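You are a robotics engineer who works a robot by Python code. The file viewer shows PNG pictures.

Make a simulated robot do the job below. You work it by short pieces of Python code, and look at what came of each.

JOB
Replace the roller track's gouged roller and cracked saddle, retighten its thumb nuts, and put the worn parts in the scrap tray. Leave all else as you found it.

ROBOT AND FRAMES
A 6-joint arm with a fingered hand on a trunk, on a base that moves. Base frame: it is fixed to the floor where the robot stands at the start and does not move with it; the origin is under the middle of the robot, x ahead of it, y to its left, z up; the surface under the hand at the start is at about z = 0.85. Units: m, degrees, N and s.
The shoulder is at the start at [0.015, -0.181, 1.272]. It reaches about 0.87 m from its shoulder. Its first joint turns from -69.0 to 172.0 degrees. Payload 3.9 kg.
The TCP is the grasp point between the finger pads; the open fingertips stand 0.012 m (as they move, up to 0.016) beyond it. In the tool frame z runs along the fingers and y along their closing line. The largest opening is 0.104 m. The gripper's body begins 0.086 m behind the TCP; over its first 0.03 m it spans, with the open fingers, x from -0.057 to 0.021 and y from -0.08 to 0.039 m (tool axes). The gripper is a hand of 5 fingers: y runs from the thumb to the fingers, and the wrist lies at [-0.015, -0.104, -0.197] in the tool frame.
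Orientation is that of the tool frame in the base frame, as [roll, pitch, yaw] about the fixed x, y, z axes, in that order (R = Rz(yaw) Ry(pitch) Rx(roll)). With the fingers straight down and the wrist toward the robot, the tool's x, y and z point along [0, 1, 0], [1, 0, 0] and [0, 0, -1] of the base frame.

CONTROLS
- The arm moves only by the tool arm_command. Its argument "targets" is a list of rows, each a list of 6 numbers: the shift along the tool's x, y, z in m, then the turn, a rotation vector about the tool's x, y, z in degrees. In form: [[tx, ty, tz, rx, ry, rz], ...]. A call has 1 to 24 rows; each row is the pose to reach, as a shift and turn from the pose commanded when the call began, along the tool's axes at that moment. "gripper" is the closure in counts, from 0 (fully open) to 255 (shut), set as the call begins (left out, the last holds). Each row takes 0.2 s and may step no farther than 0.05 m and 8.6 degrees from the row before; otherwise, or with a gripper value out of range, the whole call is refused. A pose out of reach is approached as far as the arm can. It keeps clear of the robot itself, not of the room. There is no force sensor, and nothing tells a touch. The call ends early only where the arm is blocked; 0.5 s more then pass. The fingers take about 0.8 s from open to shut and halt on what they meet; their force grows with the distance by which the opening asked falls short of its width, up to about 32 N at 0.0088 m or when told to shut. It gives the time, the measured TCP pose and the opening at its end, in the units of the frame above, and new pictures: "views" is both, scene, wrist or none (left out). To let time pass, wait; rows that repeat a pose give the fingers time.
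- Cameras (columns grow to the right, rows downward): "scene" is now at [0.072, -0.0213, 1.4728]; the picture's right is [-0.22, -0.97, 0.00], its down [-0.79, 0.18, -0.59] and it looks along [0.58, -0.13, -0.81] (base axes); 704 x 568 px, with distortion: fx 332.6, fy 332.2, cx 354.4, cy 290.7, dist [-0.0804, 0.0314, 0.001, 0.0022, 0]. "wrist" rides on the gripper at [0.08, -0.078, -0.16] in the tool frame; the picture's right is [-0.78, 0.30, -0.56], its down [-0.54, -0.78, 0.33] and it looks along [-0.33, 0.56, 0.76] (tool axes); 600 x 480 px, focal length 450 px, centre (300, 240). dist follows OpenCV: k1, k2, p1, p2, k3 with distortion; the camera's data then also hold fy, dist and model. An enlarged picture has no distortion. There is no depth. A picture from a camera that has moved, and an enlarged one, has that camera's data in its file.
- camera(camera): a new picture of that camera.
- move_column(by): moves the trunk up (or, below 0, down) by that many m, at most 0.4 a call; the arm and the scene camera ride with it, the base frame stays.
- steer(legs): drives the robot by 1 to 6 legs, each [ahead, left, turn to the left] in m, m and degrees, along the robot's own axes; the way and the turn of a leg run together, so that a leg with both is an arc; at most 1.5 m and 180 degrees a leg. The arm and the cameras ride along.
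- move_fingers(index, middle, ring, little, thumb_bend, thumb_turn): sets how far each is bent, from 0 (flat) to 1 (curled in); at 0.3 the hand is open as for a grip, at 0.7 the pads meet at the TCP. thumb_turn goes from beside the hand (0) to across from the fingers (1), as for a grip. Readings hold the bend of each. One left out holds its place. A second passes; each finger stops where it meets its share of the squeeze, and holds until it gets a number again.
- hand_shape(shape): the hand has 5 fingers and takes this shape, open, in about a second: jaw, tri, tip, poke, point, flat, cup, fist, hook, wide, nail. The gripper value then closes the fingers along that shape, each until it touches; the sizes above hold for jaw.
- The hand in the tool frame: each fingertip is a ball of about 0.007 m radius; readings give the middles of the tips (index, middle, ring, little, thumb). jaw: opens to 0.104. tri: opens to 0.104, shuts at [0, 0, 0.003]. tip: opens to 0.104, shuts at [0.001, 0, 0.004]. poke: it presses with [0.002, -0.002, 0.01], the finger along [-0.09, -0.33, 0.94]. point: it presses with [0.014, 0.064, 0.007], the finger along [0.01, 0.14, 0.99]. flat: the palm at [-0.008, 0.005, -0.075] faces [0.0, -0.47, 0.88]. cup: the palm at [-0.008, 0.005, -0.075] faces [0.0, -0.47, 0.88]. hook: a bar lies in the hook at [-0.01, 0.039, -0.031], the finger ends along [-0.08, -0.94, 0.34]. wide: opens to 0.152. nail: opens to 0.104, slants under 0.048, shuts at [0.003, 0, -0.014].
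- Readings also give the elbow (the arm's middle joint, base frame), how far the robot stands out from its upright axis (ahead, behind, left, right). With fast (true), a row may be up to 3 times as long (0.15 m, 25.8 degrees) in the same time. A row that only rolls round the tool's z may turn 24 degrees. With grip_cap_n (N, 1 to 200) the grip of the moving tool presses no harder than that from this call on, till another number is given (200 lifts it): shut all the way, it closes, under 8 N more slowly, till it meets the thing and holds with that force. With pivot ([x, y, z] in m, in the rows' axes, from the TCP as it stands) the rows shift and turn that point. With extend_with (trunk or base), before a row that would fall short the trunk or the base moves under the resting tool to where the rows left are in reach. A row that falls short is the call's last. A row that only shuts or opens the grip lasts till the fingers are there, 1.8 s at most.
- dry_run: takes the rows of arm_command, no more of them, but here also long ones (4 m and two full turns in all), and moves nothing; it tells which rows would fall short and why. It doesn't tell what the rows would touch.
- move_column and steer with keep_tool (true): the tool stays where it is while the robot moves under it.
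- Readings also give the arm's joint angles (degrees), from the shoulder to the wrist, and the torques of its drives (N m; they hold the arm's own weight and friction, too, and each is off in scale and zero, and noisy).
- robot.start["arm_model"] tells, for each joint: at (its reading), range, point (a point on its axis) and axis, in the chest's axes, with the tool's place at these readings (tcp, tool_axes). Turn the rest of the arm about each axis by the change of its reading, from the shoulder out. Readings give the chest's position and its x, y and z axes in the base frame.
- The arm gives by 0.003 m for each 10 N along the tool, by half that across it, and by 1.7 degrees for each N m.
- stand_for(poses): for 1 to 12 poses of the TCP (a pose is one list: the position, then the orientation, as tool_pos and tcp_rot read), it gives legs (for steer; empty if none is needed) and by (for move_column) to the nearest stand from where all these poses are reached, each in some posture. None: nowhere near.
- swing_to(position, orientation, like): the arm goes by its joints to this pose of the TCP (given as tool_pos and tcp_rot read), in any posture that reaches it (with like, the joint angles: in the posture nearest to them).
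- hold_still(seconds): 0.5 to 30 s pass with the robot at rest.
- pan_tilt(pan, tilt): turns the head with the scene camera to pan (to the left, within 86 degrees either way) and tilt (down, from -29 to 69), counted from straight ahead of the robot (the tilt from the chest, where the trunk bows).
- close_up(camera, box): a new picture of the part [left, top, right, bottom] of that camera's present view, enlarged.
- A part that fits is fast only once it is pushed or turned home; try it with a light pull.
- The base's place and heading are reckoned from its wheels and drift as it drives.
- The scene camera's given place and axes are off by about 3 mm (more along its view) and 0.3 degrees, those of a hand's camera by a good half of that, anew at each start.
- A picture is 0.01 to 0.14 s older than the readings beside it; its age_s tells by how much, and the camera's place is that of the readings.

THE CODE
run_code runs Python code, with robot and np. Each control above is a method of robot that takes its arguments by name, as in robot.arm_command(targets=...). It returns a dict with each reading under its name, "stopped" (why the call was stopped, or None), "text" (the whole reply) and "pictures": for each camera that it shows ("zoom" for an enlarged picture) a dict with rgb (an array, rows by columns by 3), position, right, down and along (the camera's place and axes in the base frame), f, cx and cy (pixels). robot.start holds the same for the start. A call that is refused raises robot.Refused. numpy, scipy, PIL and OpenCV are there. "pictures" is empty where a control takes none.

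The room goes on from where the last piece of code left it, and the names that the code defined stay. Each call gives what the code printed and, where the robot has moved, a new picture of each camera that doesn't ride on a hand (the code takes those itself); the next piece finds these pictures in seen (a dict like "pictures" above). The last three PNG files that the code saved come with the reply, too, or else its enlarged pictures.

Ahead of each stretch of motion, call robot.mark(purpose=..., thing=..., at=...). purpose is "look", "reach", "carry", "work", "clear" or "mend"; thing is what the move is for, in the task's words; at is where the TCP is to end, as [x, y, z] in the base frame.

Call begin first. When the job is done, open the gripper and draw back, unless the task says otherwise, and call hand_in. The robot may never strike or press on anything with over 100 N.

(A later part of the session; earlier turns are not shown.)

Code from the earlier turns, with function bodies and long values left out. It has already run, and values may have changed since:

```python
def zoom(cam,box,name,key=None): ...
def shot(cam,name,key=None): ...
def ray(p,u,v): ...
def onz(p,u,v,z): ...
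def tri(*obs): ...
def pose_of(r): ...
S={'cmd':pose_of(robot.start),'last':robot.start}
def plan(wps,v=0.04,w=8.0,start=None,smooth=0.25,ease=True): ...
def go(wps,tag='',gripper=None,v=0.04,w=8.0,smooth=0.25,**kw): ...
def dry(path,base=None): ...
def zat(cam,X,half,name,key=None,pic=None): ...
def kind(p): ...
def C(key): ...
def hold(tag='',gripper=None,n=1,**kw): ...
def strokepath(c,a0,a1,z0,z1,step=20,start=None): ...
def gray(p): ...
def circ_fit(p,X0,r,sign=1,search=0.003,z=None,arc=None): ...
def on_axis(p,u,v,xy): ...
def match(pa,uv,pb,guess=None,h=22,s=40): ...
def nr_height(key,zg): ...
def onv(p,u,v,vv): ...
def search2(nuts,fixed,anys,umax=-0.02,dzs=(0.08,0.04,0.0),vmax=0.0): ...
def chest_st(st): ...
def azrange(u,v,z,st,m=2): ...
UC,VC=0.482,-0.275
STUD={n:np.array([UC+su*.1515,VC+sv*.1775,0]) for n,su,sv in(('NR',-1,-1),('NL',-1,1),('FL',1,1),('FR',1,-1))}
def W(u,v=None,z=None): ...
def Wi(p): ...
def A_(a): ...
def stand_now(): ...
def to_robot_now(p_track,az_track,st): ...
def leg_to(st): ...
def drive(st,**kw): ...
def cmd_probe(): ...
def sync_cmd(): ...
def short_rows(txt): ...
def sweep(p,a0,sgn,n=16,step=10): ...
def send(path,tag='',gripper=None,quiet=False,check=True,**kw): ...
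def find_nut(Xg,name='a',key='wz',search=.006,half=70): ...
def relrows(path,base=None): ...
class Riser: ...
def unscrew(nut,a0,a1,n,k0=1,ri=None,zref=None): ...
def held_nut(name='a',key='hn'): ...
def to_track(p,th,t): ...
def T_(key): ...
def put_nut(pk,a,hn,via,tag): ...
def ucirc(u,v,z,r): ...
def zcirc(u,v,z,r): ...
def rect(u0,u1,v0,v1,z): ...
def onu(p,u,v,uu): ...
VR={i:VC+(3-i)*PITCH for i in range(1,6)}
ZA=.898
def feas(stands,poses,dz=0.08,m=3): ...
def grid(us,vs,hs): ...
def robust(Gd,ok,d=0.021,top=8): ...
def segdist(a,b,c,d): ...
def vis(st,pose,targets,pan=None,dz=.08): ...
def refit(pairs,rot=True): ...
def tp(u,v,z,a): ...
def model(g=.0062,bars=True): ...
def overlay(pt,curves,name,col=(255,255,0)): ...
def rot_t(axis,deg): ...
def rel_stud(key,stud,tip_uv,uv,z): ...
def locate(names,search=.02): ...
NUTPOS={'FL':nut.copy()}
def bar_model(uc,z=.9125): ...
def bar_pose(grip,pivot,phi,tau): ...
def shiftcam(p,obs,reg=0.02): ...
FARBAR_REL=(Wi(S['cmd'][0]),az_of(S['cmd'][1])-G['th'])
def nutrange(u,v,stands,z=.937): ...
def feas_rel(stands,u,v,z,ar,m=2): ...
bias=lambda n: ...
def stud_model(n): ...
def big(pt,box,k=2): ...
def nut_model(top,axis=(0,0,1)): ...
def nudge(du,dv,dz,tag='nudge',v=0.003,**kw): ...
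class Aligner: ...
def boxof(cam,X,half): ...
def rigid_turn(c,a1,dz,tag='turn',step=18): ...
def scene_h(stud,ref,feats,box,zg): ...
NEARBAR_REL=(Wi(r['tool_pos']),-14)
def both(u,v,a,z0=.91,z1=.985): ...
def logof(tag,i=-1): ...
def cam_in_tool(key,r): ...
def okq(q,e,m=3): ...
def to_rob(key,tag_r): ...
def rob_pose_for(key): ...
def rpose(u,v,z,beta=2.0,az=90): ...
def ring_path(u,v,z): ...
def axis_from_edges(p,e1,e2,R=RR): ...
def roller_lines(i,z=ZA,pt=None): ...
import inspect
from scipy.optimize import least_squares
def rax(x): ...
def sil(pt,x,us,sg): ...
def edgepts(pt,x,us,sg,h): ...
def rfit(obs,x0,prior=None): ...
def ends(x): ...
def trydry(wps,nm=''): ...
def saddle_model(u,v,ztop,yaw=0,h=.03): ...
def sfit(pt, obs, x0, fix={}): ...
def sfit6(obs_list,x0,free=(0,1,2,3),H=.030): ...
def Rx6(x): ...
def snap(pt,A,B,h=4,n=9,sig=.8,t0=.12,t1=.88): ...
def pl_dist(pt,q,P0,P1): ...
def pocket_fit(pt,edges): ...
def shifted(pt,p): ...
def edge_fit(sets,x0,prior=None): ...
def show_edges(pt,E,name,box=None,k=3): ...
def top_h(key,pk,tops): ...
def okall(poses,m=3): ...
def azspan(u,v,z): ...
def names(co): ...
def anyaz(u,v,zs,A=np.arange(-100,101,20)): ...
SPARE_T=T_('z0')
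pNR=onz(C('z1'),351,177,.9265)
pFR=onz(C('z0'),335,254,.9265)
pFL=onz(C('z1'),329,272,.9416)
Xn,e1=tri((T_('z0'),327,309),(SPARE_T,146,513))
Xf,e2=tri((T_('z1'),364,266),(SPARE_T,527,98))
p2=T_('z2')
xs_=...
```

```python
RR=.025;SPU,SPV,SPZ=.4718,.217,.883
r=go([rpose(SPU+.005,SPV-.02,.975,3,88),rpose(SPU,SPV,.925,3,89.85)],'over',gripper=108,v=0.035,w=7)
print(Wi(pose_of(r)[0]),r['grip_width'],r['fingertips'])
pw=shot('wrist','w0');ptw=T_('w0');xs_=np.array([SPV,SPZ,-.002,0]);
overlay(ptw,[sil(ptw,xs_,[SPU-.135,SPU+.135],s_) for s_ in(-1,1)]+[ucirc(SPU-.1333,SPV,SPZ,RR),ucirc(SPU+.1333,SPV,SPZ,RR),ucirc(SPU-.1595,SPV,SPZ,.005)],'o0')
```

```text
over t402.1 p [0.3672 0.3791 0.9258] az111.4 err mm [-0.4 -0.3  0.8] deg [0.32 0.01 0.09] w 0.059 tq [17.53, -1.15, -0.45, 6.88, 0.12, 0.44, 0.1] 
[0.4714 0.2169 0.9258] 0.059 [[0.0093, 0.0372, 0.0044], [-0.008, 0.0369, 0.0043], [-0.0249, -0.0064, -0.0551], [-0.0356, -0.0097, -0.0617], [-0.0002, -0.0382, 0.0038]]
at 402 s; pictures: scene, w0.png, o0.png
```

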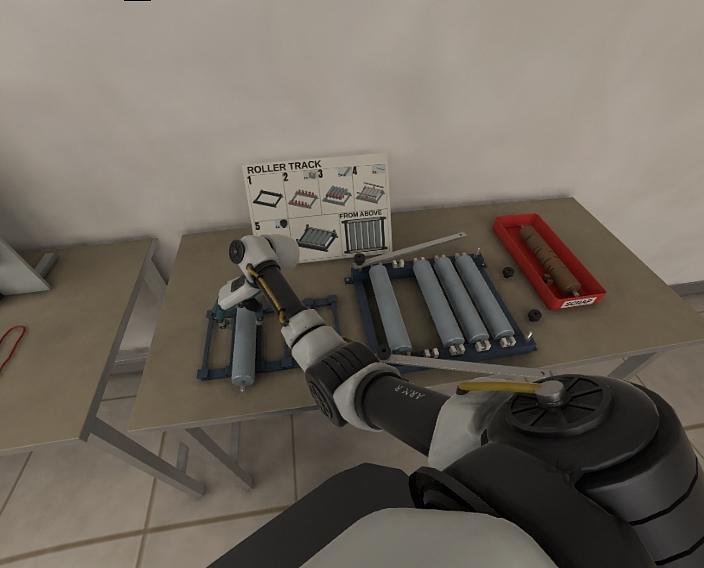

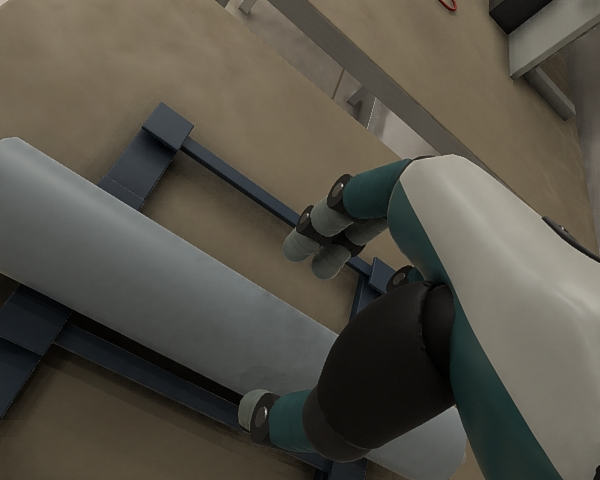

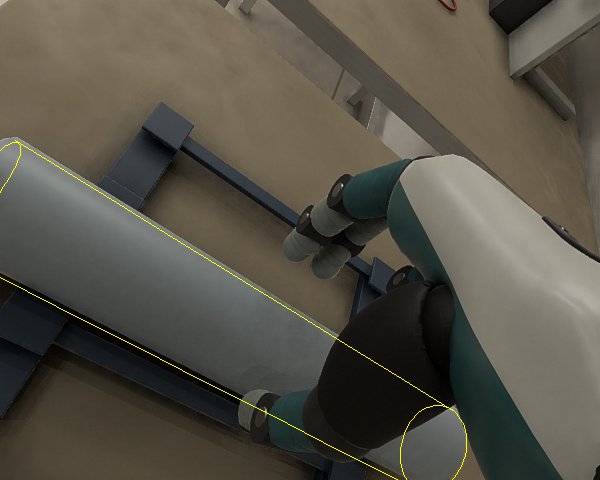

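```python
def rfit2(obs,x0,free):
    x0=np.array(x0,float)
    def res(y):
        x=x0.copy();x[free]=y;c,d=rax(x);o=[]
        for pt,E in obs:
            for q in E:
                p0,r_=ray(pt,*q);n=np.cross(r_,d);o.append((abs((c-p0)@n)/np.linalg.norm(n)-RR)*1e3)
        return np.array(o)
    s=least_squares(res,x0[free],loss='soft_l1',f_scale=.2,x_scale=np.array([1e-3,1e-3,1e-2,1e-2])[free]);x=x0.copy();x[free]=s.x;return x,s.fun
x_=xs_.copy()
for h in(8,3):
    ow_=[(ptw,edgepts(ptw,x_,np.linspace(.35,.49,20),1,h)),(ptw,edgepts(ptw,x_,np.linspace(.36,.455,20),-1,h))]
    x_,e=rfit2(ow_,x_,[0,1,2]);print('wrist',x_,np.abs(e).mean())
os2=[(p2,edgepts(p2,xs_,np.linspace(.345,.59,24),sg,4)) for sg in(-1,1)]
print('scene',*rfit2(os2,xs_,[0,1,2])[:1]);x_b,e=rfit2(ow_+os2,xs_,[0,1,2]);print('both',x_b,np.abs(e).mean())
```

```text
wrist [0.2186 0.8848 0.0025 0.    ] 0.030346082760246754
wrist [0.2185 0.885  0.0022 0.    ] 0.03910121008224859
scene [ 0.2162  0.8868 -0.0015  0.    ]
both [ 0.2156  0.8893 -0.0025  0.    ] 0.36957778387988166
at 402 s; pictures: none, as the robot has not moved
```

```python
SPV,SPZ=.218,.885
r=go([rpose(SPU,SPV,SPZ+.007,3,89.9)],'down',v=0.012)
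print(Wi(pose_of(r)[0]),r['grip_width'],r['joint torques'])
r=hold('close',gripper=255,grip_cap_n=26)
if r['grip_width']>.046:r=hold('close2')
print(Wi(pose_of(r)[0]),r['grip_width'],r['joint torques'],r['fingertips']);SPG=pose_of(r)
pw=shot('wrist','w0');z=zat('scene',W(.45,.215,.885),75,'z2')
```

```text
down t403.3 p [0.3676 0.3809 0.8935] az111.3 err mm [0.4 0.6 1.5] deg [ 0.52 -0.23 -0.05] w 0.059 tq [17.51, -0.86, -0.36, 7.07, -0.03, 0.29, 0.11] 
[0.4724 0.2184 0.8935] 0.059 [17.51, -0.86, -0.36, 7.07, -0.03, 0.29, 0.11]
close t404.8 p [0.3675 0.3806 0.8938] az111.3 err mm [0.3 0.3 1.8] deg [ 0.52 -0.23 -0.05] w 0.0384 tq [17.99, -1.29, -0.31, 6.57, -0.15, 0.35, 0.06] 
[0.4722 0.2182 0.8938] 0.0384 [17.99, -1.29, -0.31, 6.57, -0.15, 0.35, 0.06] [[0.0087, 0.0286, 0.0036], [-0.0087, 0.0293, 0.0038], [-0.0255, -0.0067, -0.0614], [-0.0357, -0.0083, -0.0667], [-0.0001, -0.0283, 0.0026]]
at 405 s; pictures: scene, w0.png, z2.png
```

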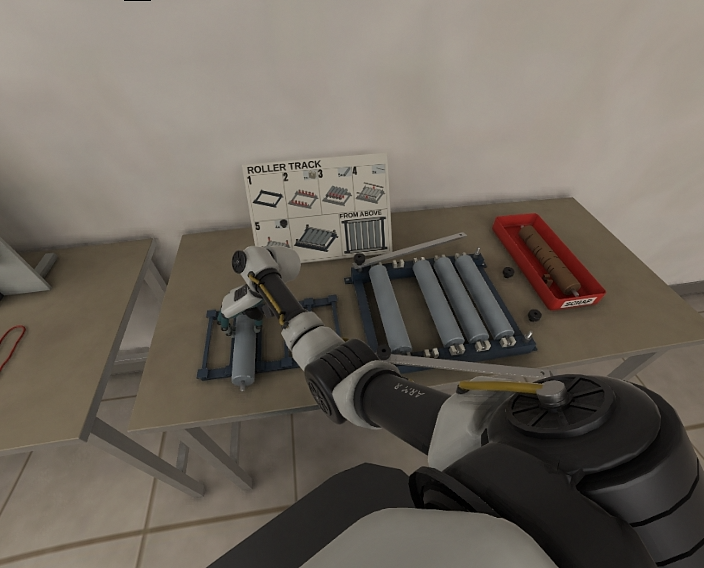

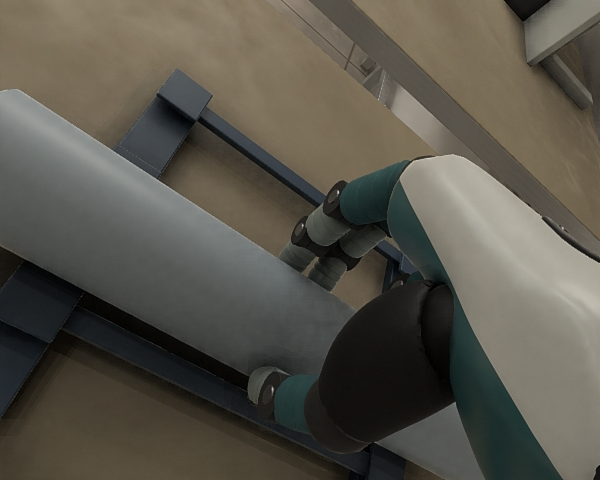

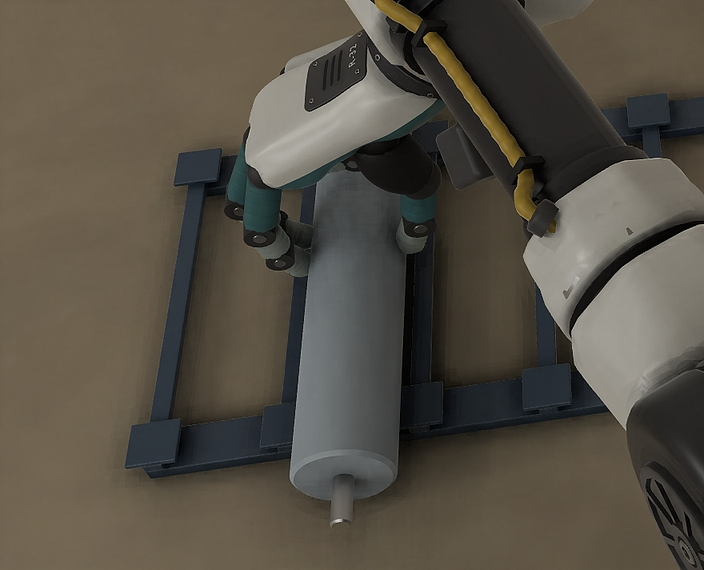

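```python
robot.mark(purpose='carry',thing='spare roller',at=list(W(UC,VR[2],.907)))
r=go([rpose(SPU,SPV,.912,3,89.9)],'lift',v=0.008)
print(Wi(pose_of(r)[0]),r['grip_width'],r['joint torques'])
pw=shot('wrist','w0');ptw=T_('w0');p_=Wi(pose_of(r)[0]);x_=np.array([p_[1],p_[2]-.009,0,0])
for h in(10,3):
    x_,e=rfit2([(ptw,edgepts(ptw,x_,np.linspace(.355,.46,20),1,h)),(ptw,edgepts(ptw,x_,np.linspace(.37,.45,20),-1,h))],x_,[0,1,2,3])
print('held',x_,np.abs(e).mean(),p_)
if r['grip_width']>.033 and p_[2]-x_[1]<.0125:
    r=go([rpose(SPU+.001,SPV-.005,.995,3,90),rpose(UC,VR[2]+.005,.995,3,90),rpose(UC,VR[2],.945,3,90)],'carry',v=0.03,smooth=.25)
    print(Wi(pose_of(r)[0]),r['grip_width'],r['joint torques'])
pw=shot('wrist','w0');z=zat('scene',W(.335,VR[2],.915),30,'z0');z=zat('scene',W(.63,VR[2],.915),30,'z1')
```

```text
lift t406.0 p [0.3673 0.381  0.9122] az111.3 err mm [0.1 0.7 0.2] deg [ 0.52 -0.23 -0.05] w 0.0379 tq [20.07, -0.93, -0.25, 7.49, 0.32, 0.41, 0.1] 
[0.4722 0.2186 0.9122] 0.0379 [20.07, -0.93, -0.25, 7.49, 0.32, 0.41, 0.1]
held [ 0.2186  0.9019  0.0035 -0.0067] 0.03094281133237432 [0.4722 0.2186 0.9122]
carry t410.4 p [ 0.534  -0.0156  0.9414] az111.3 err mm [ 0.2  0.1 -3.6] deg [ 0.5   0.09 -0.16] w 0.0379 tq [11.85, 14.37, -0.52, 5.5, 0.36, 0.29, 0.15] 
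[ 0.4822 -0.2115  0.9414] 0.0379 [11.85, 14.37, -0.52, 5.5, 0.36, 0.29, 0.15]
at 410 s; pictures: scene, w0.png, z0.png, z1.png
```

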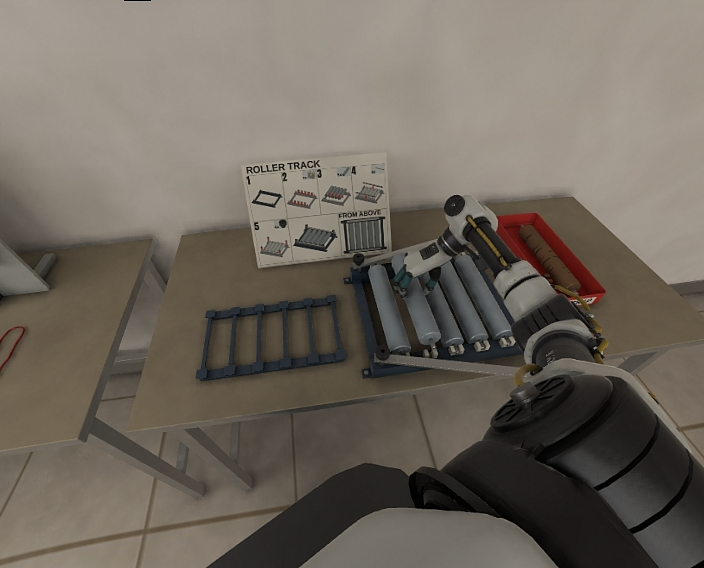

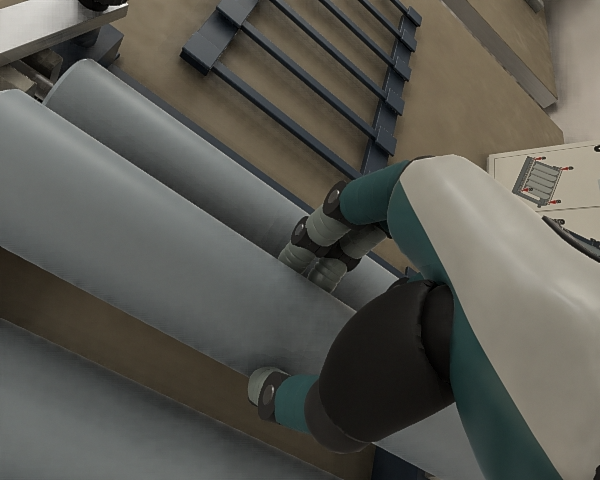

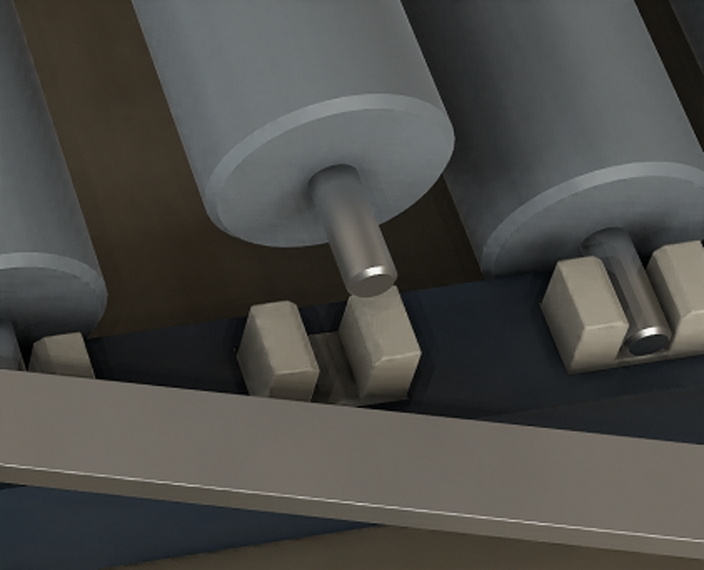

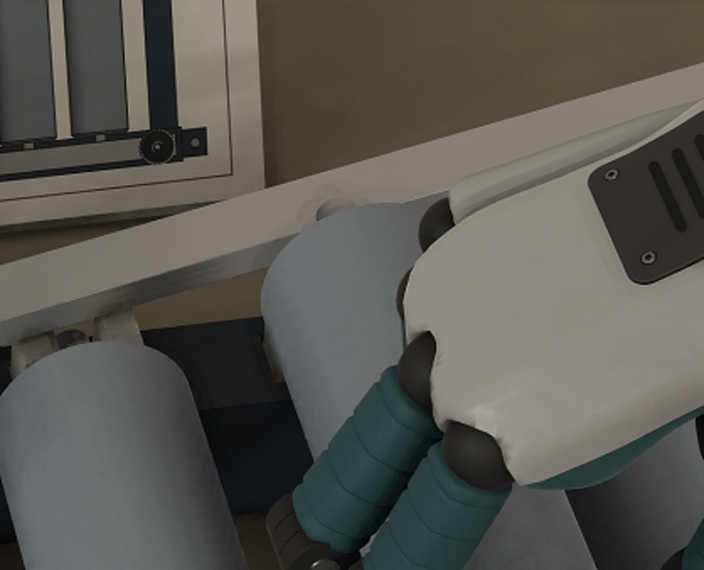

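```python
ptw=T_('w0');p_=Wi(pose_of(r)[0]);xh=np.array([p_[1],p_[2]-.01,0,0])
for h in(10,3):xh,e=rfit2([(ptw,edgepts(ptw,xh,np.linspace(.36,.465,20),1,h)),(ptw,edgepts(ptw,xh,np.linspace(.38,.46,20),-1,h))],xh,[0,1,2,3])
print('held',xh,np.abs(e).mean(),ends(xh))
# neighbours
x1=np.array([VR[1],ZA,0,0]);x3=np.array([VR[3],ZA,0,0])
for sg in(-1,1):
    for nm,xx,us in(('r1',x1,np.linspace(.36,.46,14)),('r3',x3,np.linspace(.41,.48,14))):
        E=edgepts(ptw,xx,us,sg,8)
        if len(E)>5:print(nm,sg,len(E),*[np.round(k,4) for k in rfit2([(ptw,E)],xx,[0,2])][:1])
pts=T_('z0')
print('r3 tip',onz(pts,648,343,ZA),'held tip',[onz(pts,374,283,z_) for z_ in(.930,.932,.934)])
print('saddle2',[onz(pts,*px,.9065) for px in[(252,303),(274,377),(399,286),(422,353)]])
pf=T_('z1');print('far tip',[onz(pf,337,214,z_) for z_ in(.930,.932)],'r1 far tip',onz(pf,74,345,ZA))
overlay(ptw,[sil(ptw,xh,[.347,.6],s_) for s_ in(-1,1)]+[sil(ptw,x1,[.347,.6],s_) for s_ in(-1,1)]+[ucirc(.3487,xh[0]-.1333*xh[2],xh[1]-.1333*xh[3],RR),ucirc(.3487,VR[1],ZA,RR)],'o0')
```

```text
held [-0.2115  0.9319  0.0029 -0.0108] 0.02669542958200939 [array([ 0.3305, -0.2119,  0.9336]), array([ 0.6335, -0.211 ,  0.9303])]
r1 -1 12 [-0.1484  0.898  -0.0218  0.    ]
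r1 1 14 [-0.1468  0.898   0.0041  0.    ]
r3 1 14 [-0.2748  0.898   0.0101  0.    ]
r3 tip [ 0.322  -0.2733  0.898 ] held tip [array([ 0.3259, -0.2123,  0.93  ]), array([ 0.3248, -0.2115,  0.932 ]), array([ 0.3236, -0.2108,  0.934 ])]
saddle2 [array([ 0.3389, -0.1961,  0.9065]), array([ 0.3222, -0.1952,  0.9065]), array([ 0.3379, -0.2258,  0.9065]), array([ 0.3226, -0.2253,  0.9065])]
far tip [array([ 0.6403, -0.2109,  0.93  ]), array([ 0.6381, -0.2101,  0.932 ])] r1 far tip [ 0.6386 -0.1471  0.898 ]
at 410 s; pictures: o0.png
```

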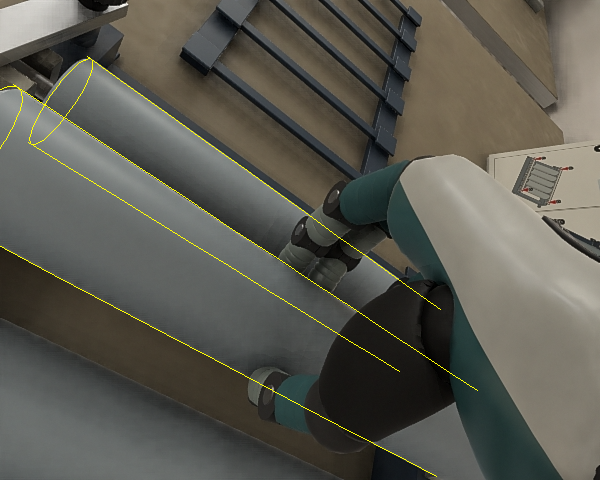

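```python
r=go([rpose(UC-.0014,VR[2]+.0005,.93,3),rpose(UC-.0014,VR[2]+.0005,.909,3)],'lower',v=0.007)
print(Wi(pose_of(r)[0]),r['grip_width'],r['joint torques'])
pw=shot('wrist','w0');z=zat('scene',W(.335,VR[2],.905),30,'z0');z=zat('scene',W(.63,VR[2],.905),30,'z1')
```

```text
lower t412.1 p [ 0.5337 -0.0154  0.9076] az111.3 err mm [ 1.4  0.4 -1.4] deg [ 0.54 -0.   -0.16] w 0.0374 tq [11.33, 11.84, -0.42, 4.76, 0.51, 0.23, 0.06] 
[ 0.482  -0.2112  0.9076] 0.0374 [11.33, 11.84, -0.42, 4.76, 0.51, 0.23, 0.06]
at 412 s; pictures: scene, w0.png, z0.png, z1.png
```

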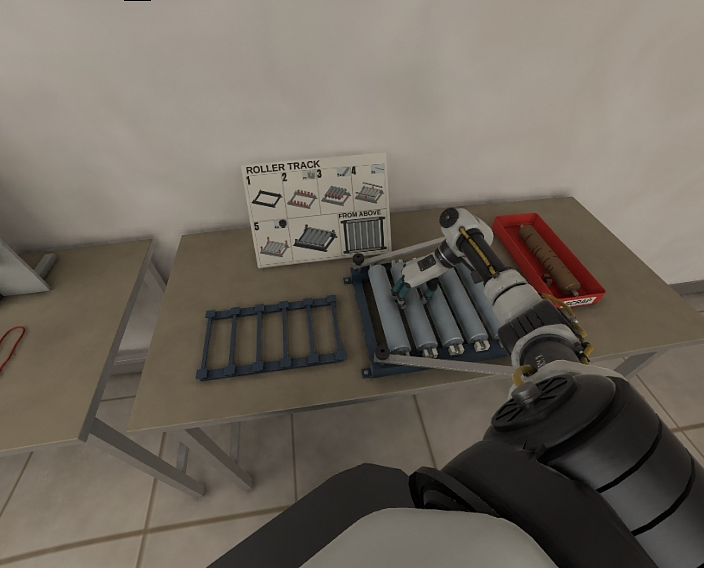

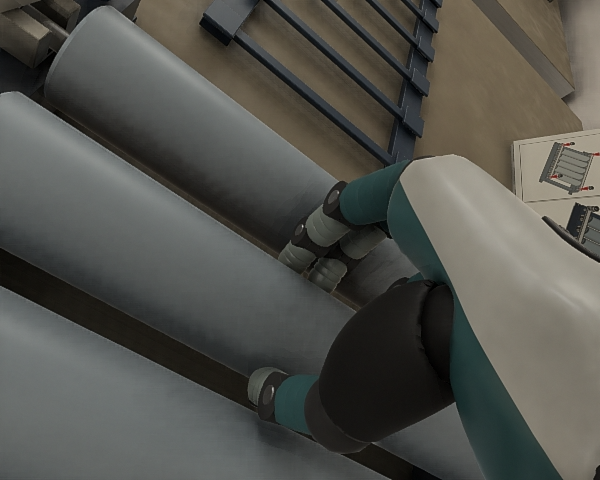

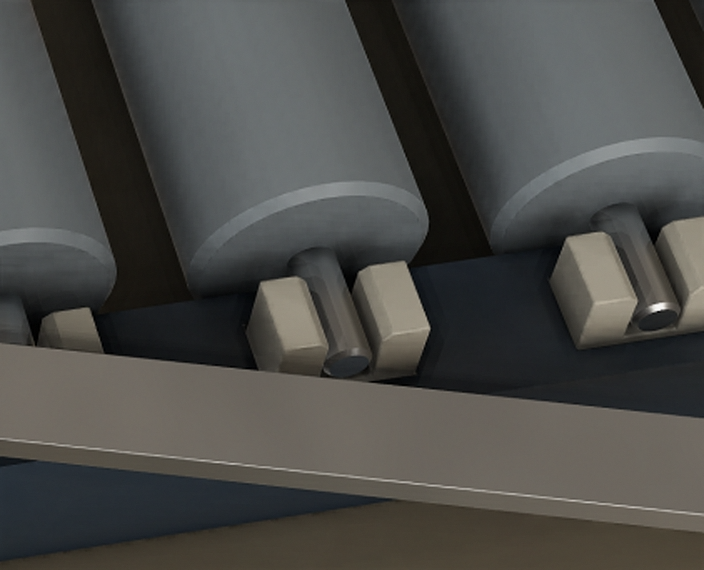

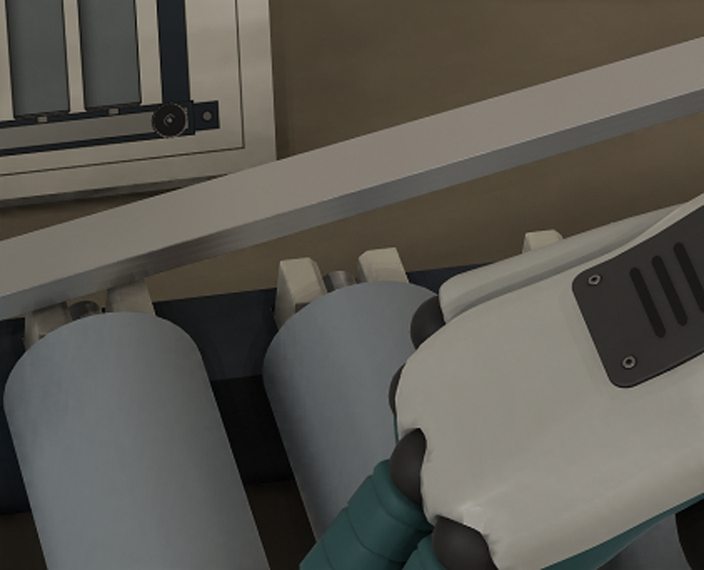

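```python
robot.mark(purpose='clear',thing='spare roller',at=list(W(UC,VR[2],.99)))
r=hold('open',gripper=138)
r=go([rpose(UC-.001,VR[2]+.0005,.95,2),tp(UC,VR[2]-.005,.985,85),tp(.502,-.296,.995,-2)],'up',v=0.025,w=8,smooth=.2)
z=zat('scene',W(.48,-.24,.9),100,'z0')
print(NUTPOS.keys());print(NUTPOS['NL_N'] if 'NL_N' in NUTPOS else '');print(NEARBAR_REL,FARBAR_REL)
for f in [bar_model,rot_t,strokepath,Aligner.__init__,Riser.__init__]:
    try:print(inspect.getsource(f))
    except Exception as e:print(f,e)
```

```text
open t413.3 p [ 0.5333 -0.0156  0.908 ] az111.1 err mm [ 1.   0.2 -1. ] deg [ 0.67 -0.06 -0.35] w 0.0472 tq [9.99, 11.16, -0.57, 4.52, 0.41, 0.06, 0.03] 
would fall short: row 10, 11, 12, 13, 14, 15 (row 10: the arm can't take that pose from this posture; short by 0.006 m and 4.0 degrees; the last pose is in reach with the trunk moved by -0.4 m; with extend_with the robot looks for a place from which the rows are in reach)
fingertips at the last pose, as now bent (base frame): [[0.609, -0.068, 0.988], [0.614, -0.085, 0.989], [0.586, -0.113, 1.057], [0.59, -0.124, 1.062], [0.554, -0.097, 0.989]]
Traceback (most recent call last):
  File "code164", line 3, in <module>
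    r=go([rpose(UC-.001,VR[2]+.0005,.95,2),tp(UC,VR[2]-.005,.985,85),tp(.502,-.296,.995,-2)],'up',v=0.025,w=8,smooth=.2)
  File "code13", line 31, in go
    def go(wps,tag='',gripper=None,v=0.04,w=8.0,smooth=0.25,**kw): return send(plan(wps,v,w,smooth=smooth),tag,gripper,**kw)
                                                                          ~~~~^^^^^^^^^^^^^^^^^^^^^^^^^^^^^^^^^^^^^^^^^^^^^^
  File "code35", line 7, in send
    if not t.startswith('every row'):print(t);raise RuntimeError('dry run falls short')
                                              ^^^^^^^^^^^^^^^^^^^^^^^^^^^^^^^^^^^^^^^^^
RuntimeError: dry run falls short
at 413 s; pictures: scene
```

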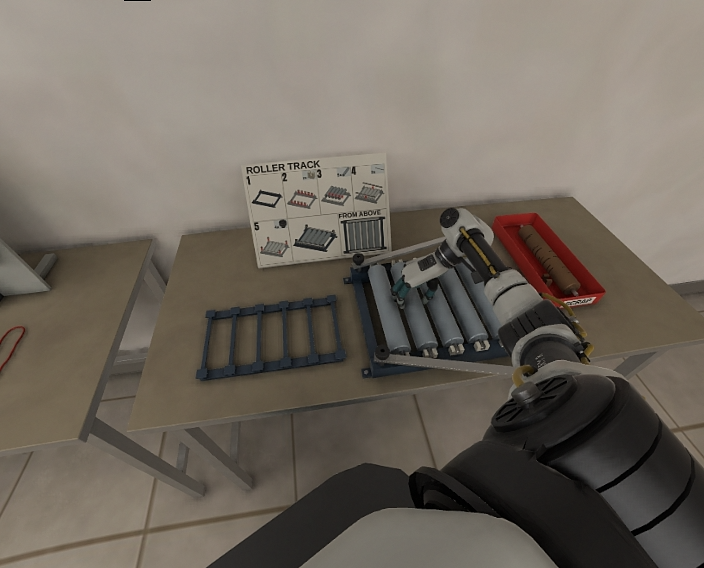

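```python
for nm,w_ in dict(a=[rpose(UC-.001,VR[2]+.0005,.945,2),tp(UC,VR[2]-.005,.96,85),tp(.502,-.296,.96,-2)],
                  b=[rpose(UC-.001,VR[2]+.0005,.945,2),tp(UC,VR[2]-.005,.96,85),tp(.52,-.27,.96,35),tp(.502,-.296,.96,-2)],
                  c=[rpose(UC-.001,VR[2]+.0005,.945,2),tp(UC,VR[2]-.005,.96,85),tp(.54,-.28,.96,35),tp(.52,-.31,.96,-2)]).items():
    print(nm,dry(plan(w_,.025,8,smooth=.2))[:200])
```

```text
a every row is in reach
fingertips at the last pose, as now bent (base frame): [[0.609, -0.068, 0.954], [0.614, -0.085, 0.954], [0.586, -0.112, 1.022], [0.59, -0.124, 1.027], [0.554, -0.097, 0.954]]
b every row is in reach
fingertips at the last pose, as now bent (base frame): [[0.609, -0.068, 0.954], [0.614, -0.085, 0.954], [0.586, -0.112, 1.022], [0.59, -0.124, 1.027], [0.554, -0.097, 0.954]]
c every row is in reach
fingertips at the last pose, as now bent (base frame): [[0.631, -0.074, 0.954], [0.636, -0.091, 0.954], [0.608, -0.119, 1.022], [0.612, -0.13, 1.027], [0.576, -0.103, 0.954]]
at 413 s; pictures: scene
```

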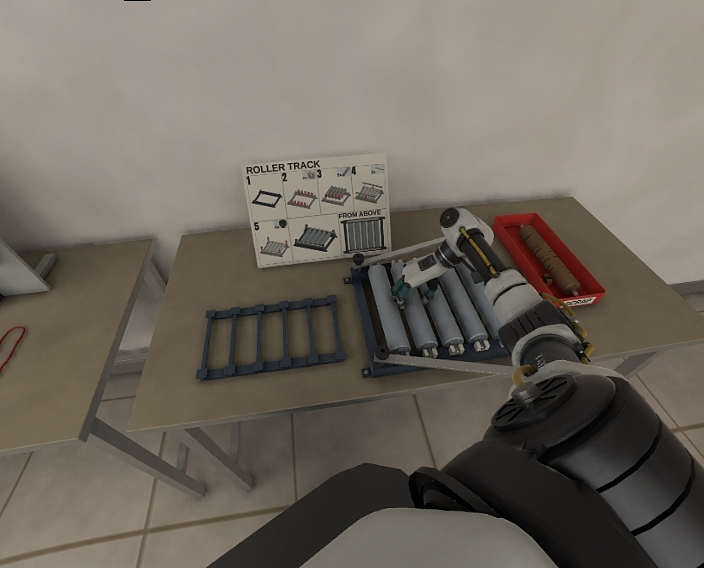

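```python
r=go([rpose(UC-.001,VR[2]+.0005,.945,2),tp(UC,VR[2]-.005,.962,85),tp(.502,-.296,.962,-2)],'up',v=0.025,w=8,smooth=.2)
z=zat('scene',W(.46,-.24,.9),100,'z0');pw=shot('wrist','w0')
print(NUTPOS.keys());print(NUTPOS['NL_N'] if 'NL_N' in NUTPOS else '');print(NEARBAR_REL,FARBAR_REL)
```

```text
up t417.5 p [ 0.5837 -0.0861  0.9597] az19.5 err mm [ 0.4  0.9 -2.3] deg [ 0.48 -0.15  0.04] w 0.0478 tq [6.99, 14.07, -0.3, 1.88, -1.2, 0.4, -0.01] 
dict_keys(['FL', 'FR', 'NL_N'])
[ 0.3308 -0.0958  0.94  ]
(array([ 0.2474, -0.4395,  0.9019]), -14) (array([ 0.7202, -0.4391,  0.9036]), np.float64(13.999999999999996))
at 417 s; pictures: scene, z0.png, w0.png
```

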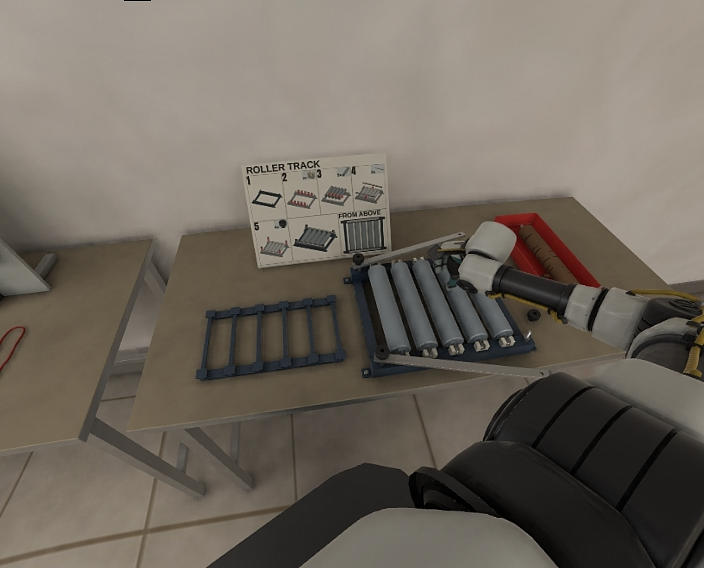

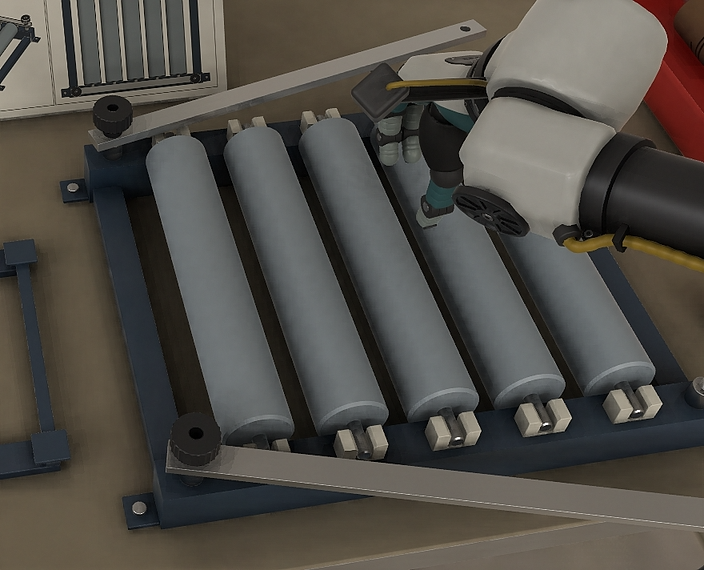

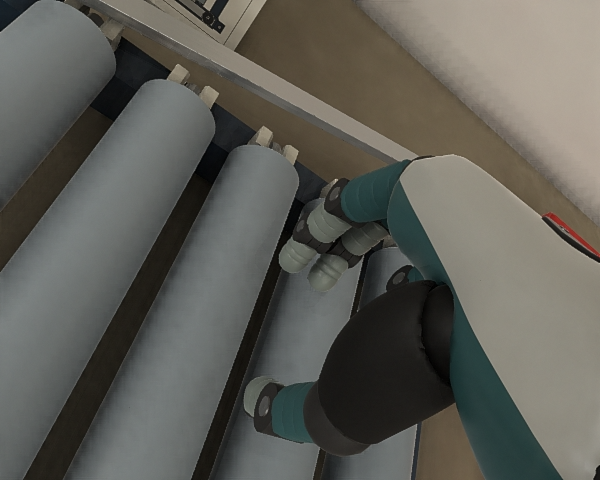

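```python
z=zat('scene',W(.245,-.44,.895),22,'z0','nb_A');NB_A=T_('nb_A');z=zat('scene',W(.72,-.44,.90),22,'z1','fb_A');FB_A=T_('fb_A')
robot.mark(purpose='reach',thing='near keeper bar',at=list(W(.247,-.44,.90)))
r=drive((-.275,.025,13));print(sync_cmd())
z=zat('scene',W(.33,-.085,.9),30,'z2')
```

```text
drive t419.5 p [ 0.3961 -0.3114  0.9604] az7.6 err mm [-2.8 -1.4 -1.6] deg [ 0.44 -0.24  0.04] w 0.0478 tq [7.05, 13.52, -0.52, 1.85, -0.95, 0.56, -0.01] 
leg [ -0.167   0.034 -12.344] now [-0.276   0.0252 13.444 ] [0.458, 0.312, 0.284, 0.637] None
[ 0.0016 -0.001  -0.0008]
at 420 s; pictures: scene, z0.png, z1.png, z2.png
```

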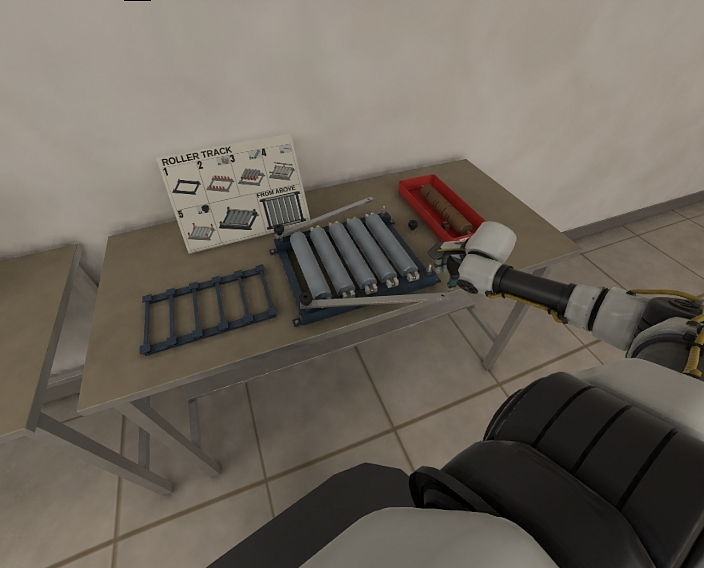

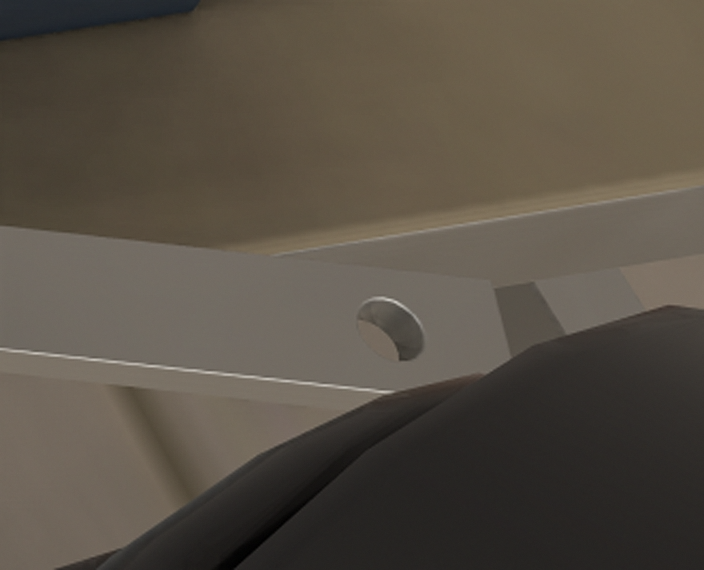

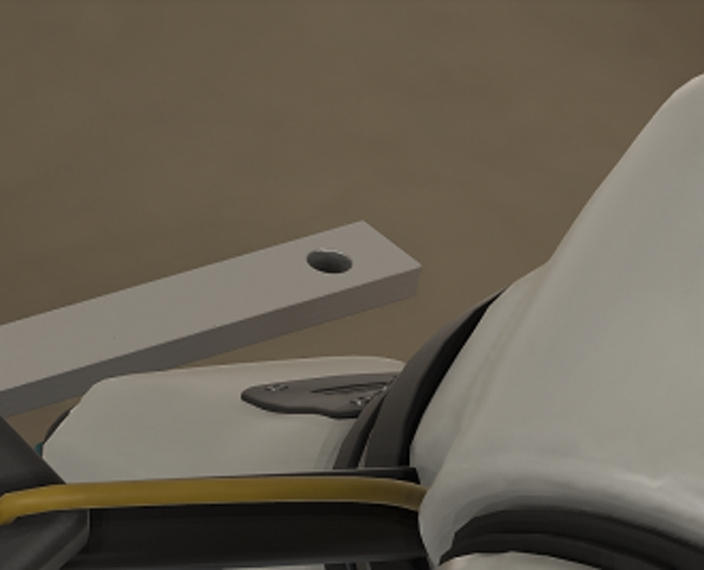

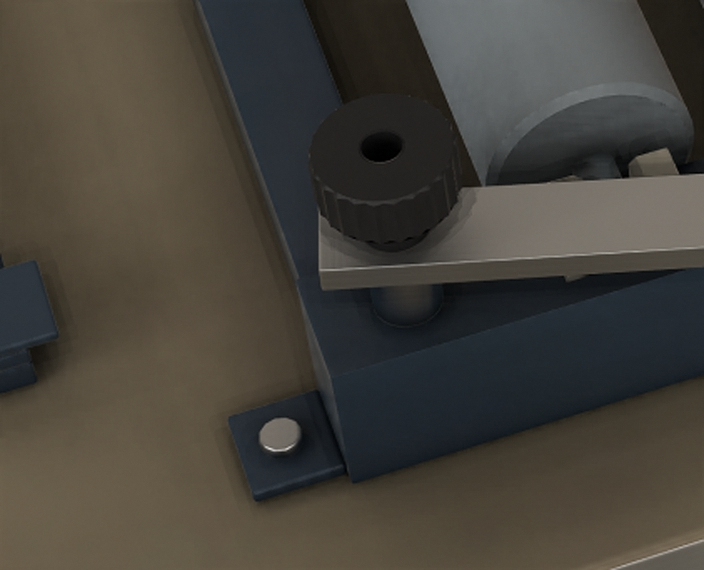

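```python
pB=onz(C('z2'),280,434,.857);pNLn=onz(C('z2'),381,146,.942);print(Wi(pB),Wi(pNLn))
z=zat('scene',W(.29,-.445,.91),25,'z0','nb_N');z=zat('scene',W(.67,-.445,.915),22,'z1','fr_N');z=zat('wrist',W(.247,-.44,.90),130,'z3','nb_w')
```

```text
[ 0.3303 -0.0625  0.857 ] [ 0.3306 -0.0962  0.942 ]
at 420 s; pictures: z0.png, z1.png, z3.png
```

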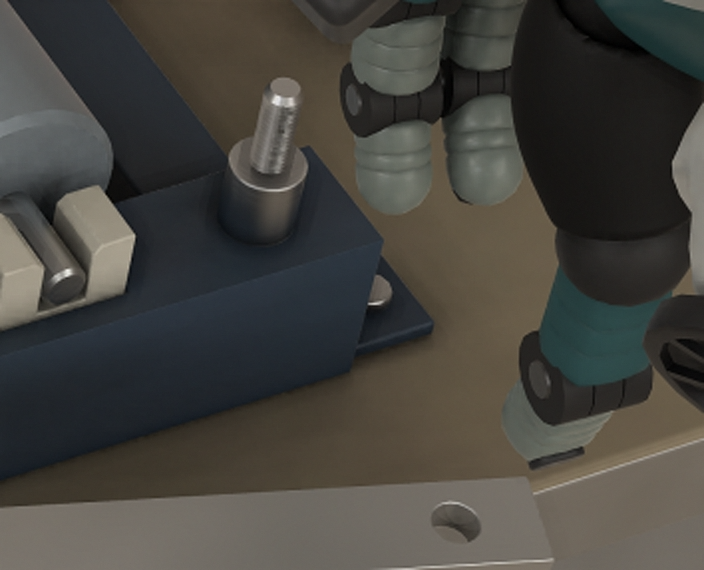

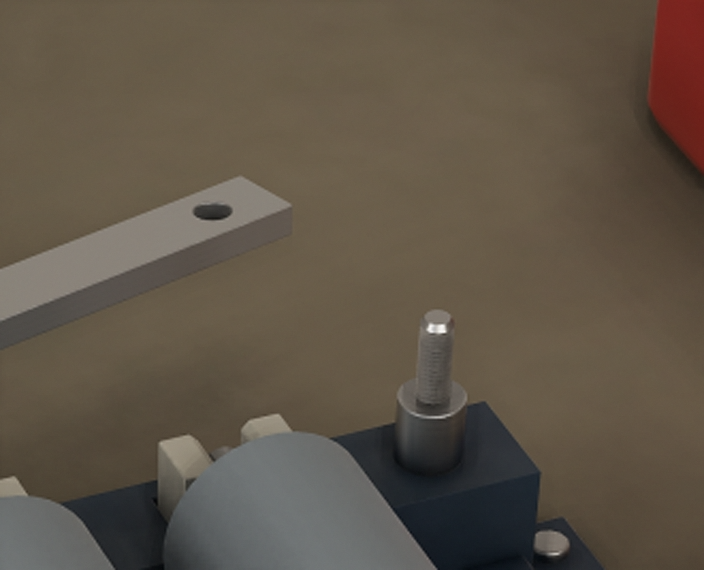

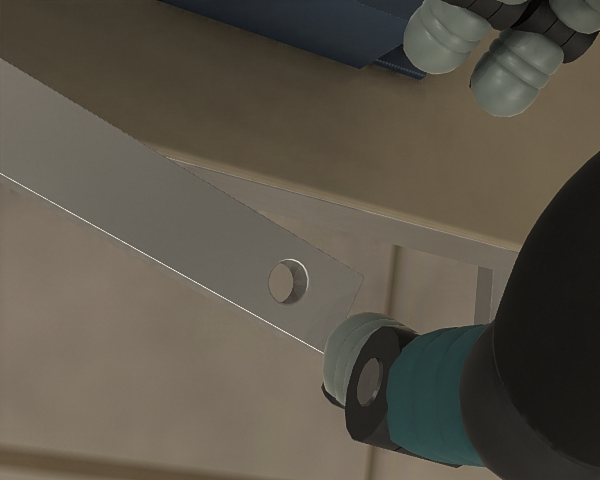

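```python
pNR=onz(C('nb_N'),284,86,.9265);pFR=onz(C('fr_N'),437,317,.9265)
refit([(STUD['NR']+bias('NR'),pNR),(STUD['FR']+bias('FR'),pFR),(np.array([.3305,-.0637,0])+bias('N'),pB)]);print(stand_now())
sN,wN,fN=T_('nb_N'),T_('nb_w'),T_('fr_N')
print('near hole s+w',tri((sN,456,522),(wN,288,281)));print('near hole A+N',tri((sN,456,522),(NB_A,391,329)));print('all',tri((sN,456,522),(NB_A,391,329),(wN,288,281)))
for z_ in (.885,.89,.895,.90,.905):
    h_=onz(sN,456,522,z_);print(z_,h_,np.linalg.norm(h_[:2]-STUD['NL'][:2]-bias('N')[:2]).round(4),onz(wN,288,281,z_),onz(NB_A,391,329,z_))
print('far hole',tri((fN,212,211),(FB_A,329,261)))
for z_ in (.895,.90,.905):
    h_=onz(fN,212,211,z_);print(z_,h_,np.linalg.norm(h_[:2]-STUD['FL'][:2]-bias('F')[:2]).round(4),onz(FB_A,329,261,z_))
print('tcp',Wi(pose_of(S['last'])[0]),'NL nut',Wi(pNLn))
```

```text
th 21.61 t [0.0075 0.0043 0.    ] res mm [[0.5, 0.1], [0.1, -0.8], [-0.6, 0.7]]
(np.float64(-0.2754974557444514), np.float64(0.026325524311281025), np.float64(13.292265865512142))
near hole s+w (array([ 0.2353, -0.4369,  0.9027]), [0.0009, 0.0009])
near hole A+N (array([ 0.2367, -0.4394,  0.9004]), [0.0001, 0.0001])
all (array([ 0.2351, -0.4368,  0.9035]), [0.0008, 0.0005, 0.001])
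0.885 [ 0.2472 -0.4493  0.885 ] 0.3617 [ 0.2395 -0.4438  0.885 ] [ 0.2431 -0.4503  0.885 ]
0.89 [ 0.2438 -0.4461  0.89  ] 0.3594 [ 0.2384 -0.4416  0.89  ] [ 0.241  -0.4468  0.89  ]
0.895 [ 0.2404 -0.4428  0.895 ] 0.3571 [ 0.2373 -0.4394  0.895 ] [ 0.2389 -0.4433  0.895 ]
0.9 [ 0.2369 -0.4396  0.9   ] 0.3548 [ 0.2362 -0.4372  0.9   ] [ 0.2369 -0.4397  0.9   ]
0.905 [ 0.2335 -0.4363  0.905 ] 0.3526 [ 0.235 -0.435  0.905] [ 0.2348 -0.4362  0.905 ]
far hole (array([ 0.7316, -0.4405,  0.8998]), [0.0001, 0.0001])
0.895 [ 0.7385 -0.4437  0.895 ] 0.3614 [ 0.7371 -0.4439  0.895 ]
0.9 [ 0.7313 -0.4405  0.9   ] 0.3563 [ 0.7313 -0.4403  0.9   ]
0.905 [ 0.7242 -0.4372  0.905 ] 0.3512 [ 0.7254 -0.4368  0.905 ]
tcp [ 0.245  -0.4366  0.9604] NL nut [ 0.3309 -0.0967  0.942 ]
at 420 s; pictures: none, as the robot has not moved
```

```python
GPN=tp(.3305,-.4495,.9125,0);PH0,TA0=-15.4,-2.0
g0=bar_pose(GPN,STUD['NL'],PH0,TA0);print(Wi(g0[0]),Wi(S['cmd'][0]))
r=go([(g0[0]+[0,0,.022],g0[1]),(g0[0]+[0,0,.001],g0[1])],'down',gripper=160,v=0.018)
print(Wi(pose_of(r)[0]),r['grip_width'],r['fingertips'])
z=zoom('wrist',[150,240,400,440],'z0');z=zat('scene',W(.237,-.44,.905),22,'z1')
print('hole',onz(T_('z0'),351,206,.9))
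```

```text
[ 0.2371 -0.4368  0.9002] [ 0.2461 -0.4381  0.9596]
down t420.9 p [ 0.3905 -0.3126  0.9017] az6.2 err mm [1.7 1.9 0.5] deg [ 0.25 -0.48 -0.03] w 0.0373 tq [5.78, 13.16, -0.18, 3.93, -1.1, 0.56, 0.1] 
[ 0.2394 -0.4356  0.9017] 0.0373 [[0.0081, 0.0277, 0.0037], [-0.0095, 0.0252, 0.0039], [-0.025, -0.0061, -0.0555], [-0.0362, -0.008, -0.062], [-0.0006, -0.0271, 0.0039]]
hole [ 0.239  -0.4383  0.9   ]
at 421 s; pictures: scene, z0.png, z1.png
```

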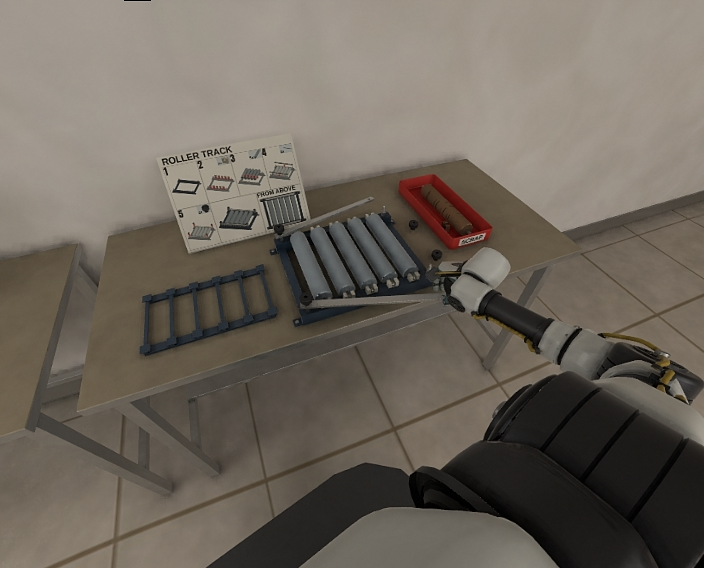

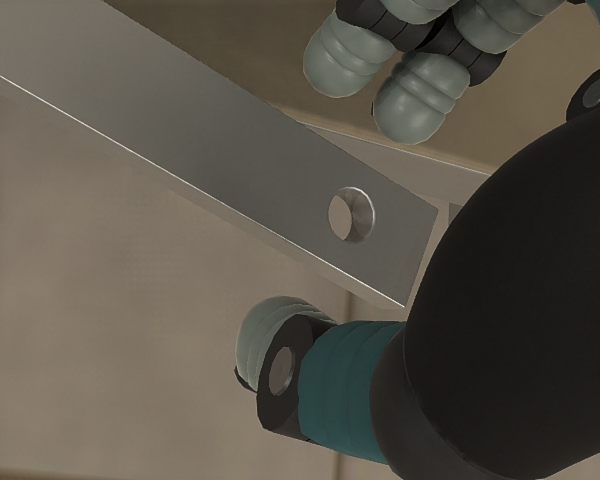

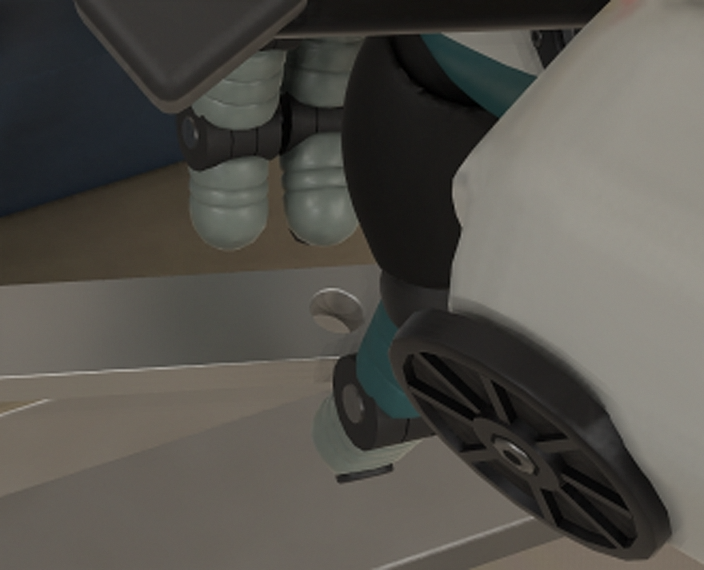

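```python
X_,e_=tri((T_('z1'),336,310),(T_('z0'),351,214));print(X_,e_,onz(T_('z1'),336,310,.90),onz(T_('z0'),351,214,.90))
def hole_in_tool(key,px,Rh=.005):
    z_=C(key);p,R=pose_of(S['last']);return R.T@(onz(z_,*px,p[2])-p)
r=go([g0],'close',gripper=255,grip_cap_n=12,v=.002)
if r['grip_width']>.021:r=hold('close2')
print(Wi(pose_of(r)[0]),r['grip_width'],r['fingertips'],r['joint torques'])
z=zoom('wrist',[150,240,400,440],'z0');z=zat('scene',W(.237,-.44,.905),22,'z1')
```

```text
[ 0.2379 -0.4397  0.8988] [0.0006, 0.0006] [ 0.2372 -0.4396  0.9   ] [ 0.2375 -0.4384  0.9   ]
close t421.5 p [ 0.3895 -0.3128  0.8998] az6.2 err mm [ 0.7  1.7 -0.4] deg [ 0.14 -0.39 -0.02] w 0.0221 tq [6.04, 13.53, -0.51, 3.54, -1.01, 0.59, 0.05] 
close2 t422.4 p [ 0.3895 -0.3129  0.8997] az6.2 err mm [ 0.7  1.6 -0.5] deg [ 0.14 -0.39 -0.02] w 0.0146 tq [5.81, 13.21, -0.5, 3.6, -1.14, 0.55, 0.14] 
[ 0.2383 -0.4355  0.8997] 0.0146 [[0.0091, 0.0115, 0.0043], [-0.0092, 0.0134, 0.0039], [-0.0261, -0.0067, -0.0577], [-0.0361, -0.0078, -0.0636], [-0.0002, -0.018, 0.0031]] [5.81, 13.21, -0.5, 3.6, -1.14, 0.55, 0.14]
at 422 s; pictures: scene, z0.png, z1.png
```

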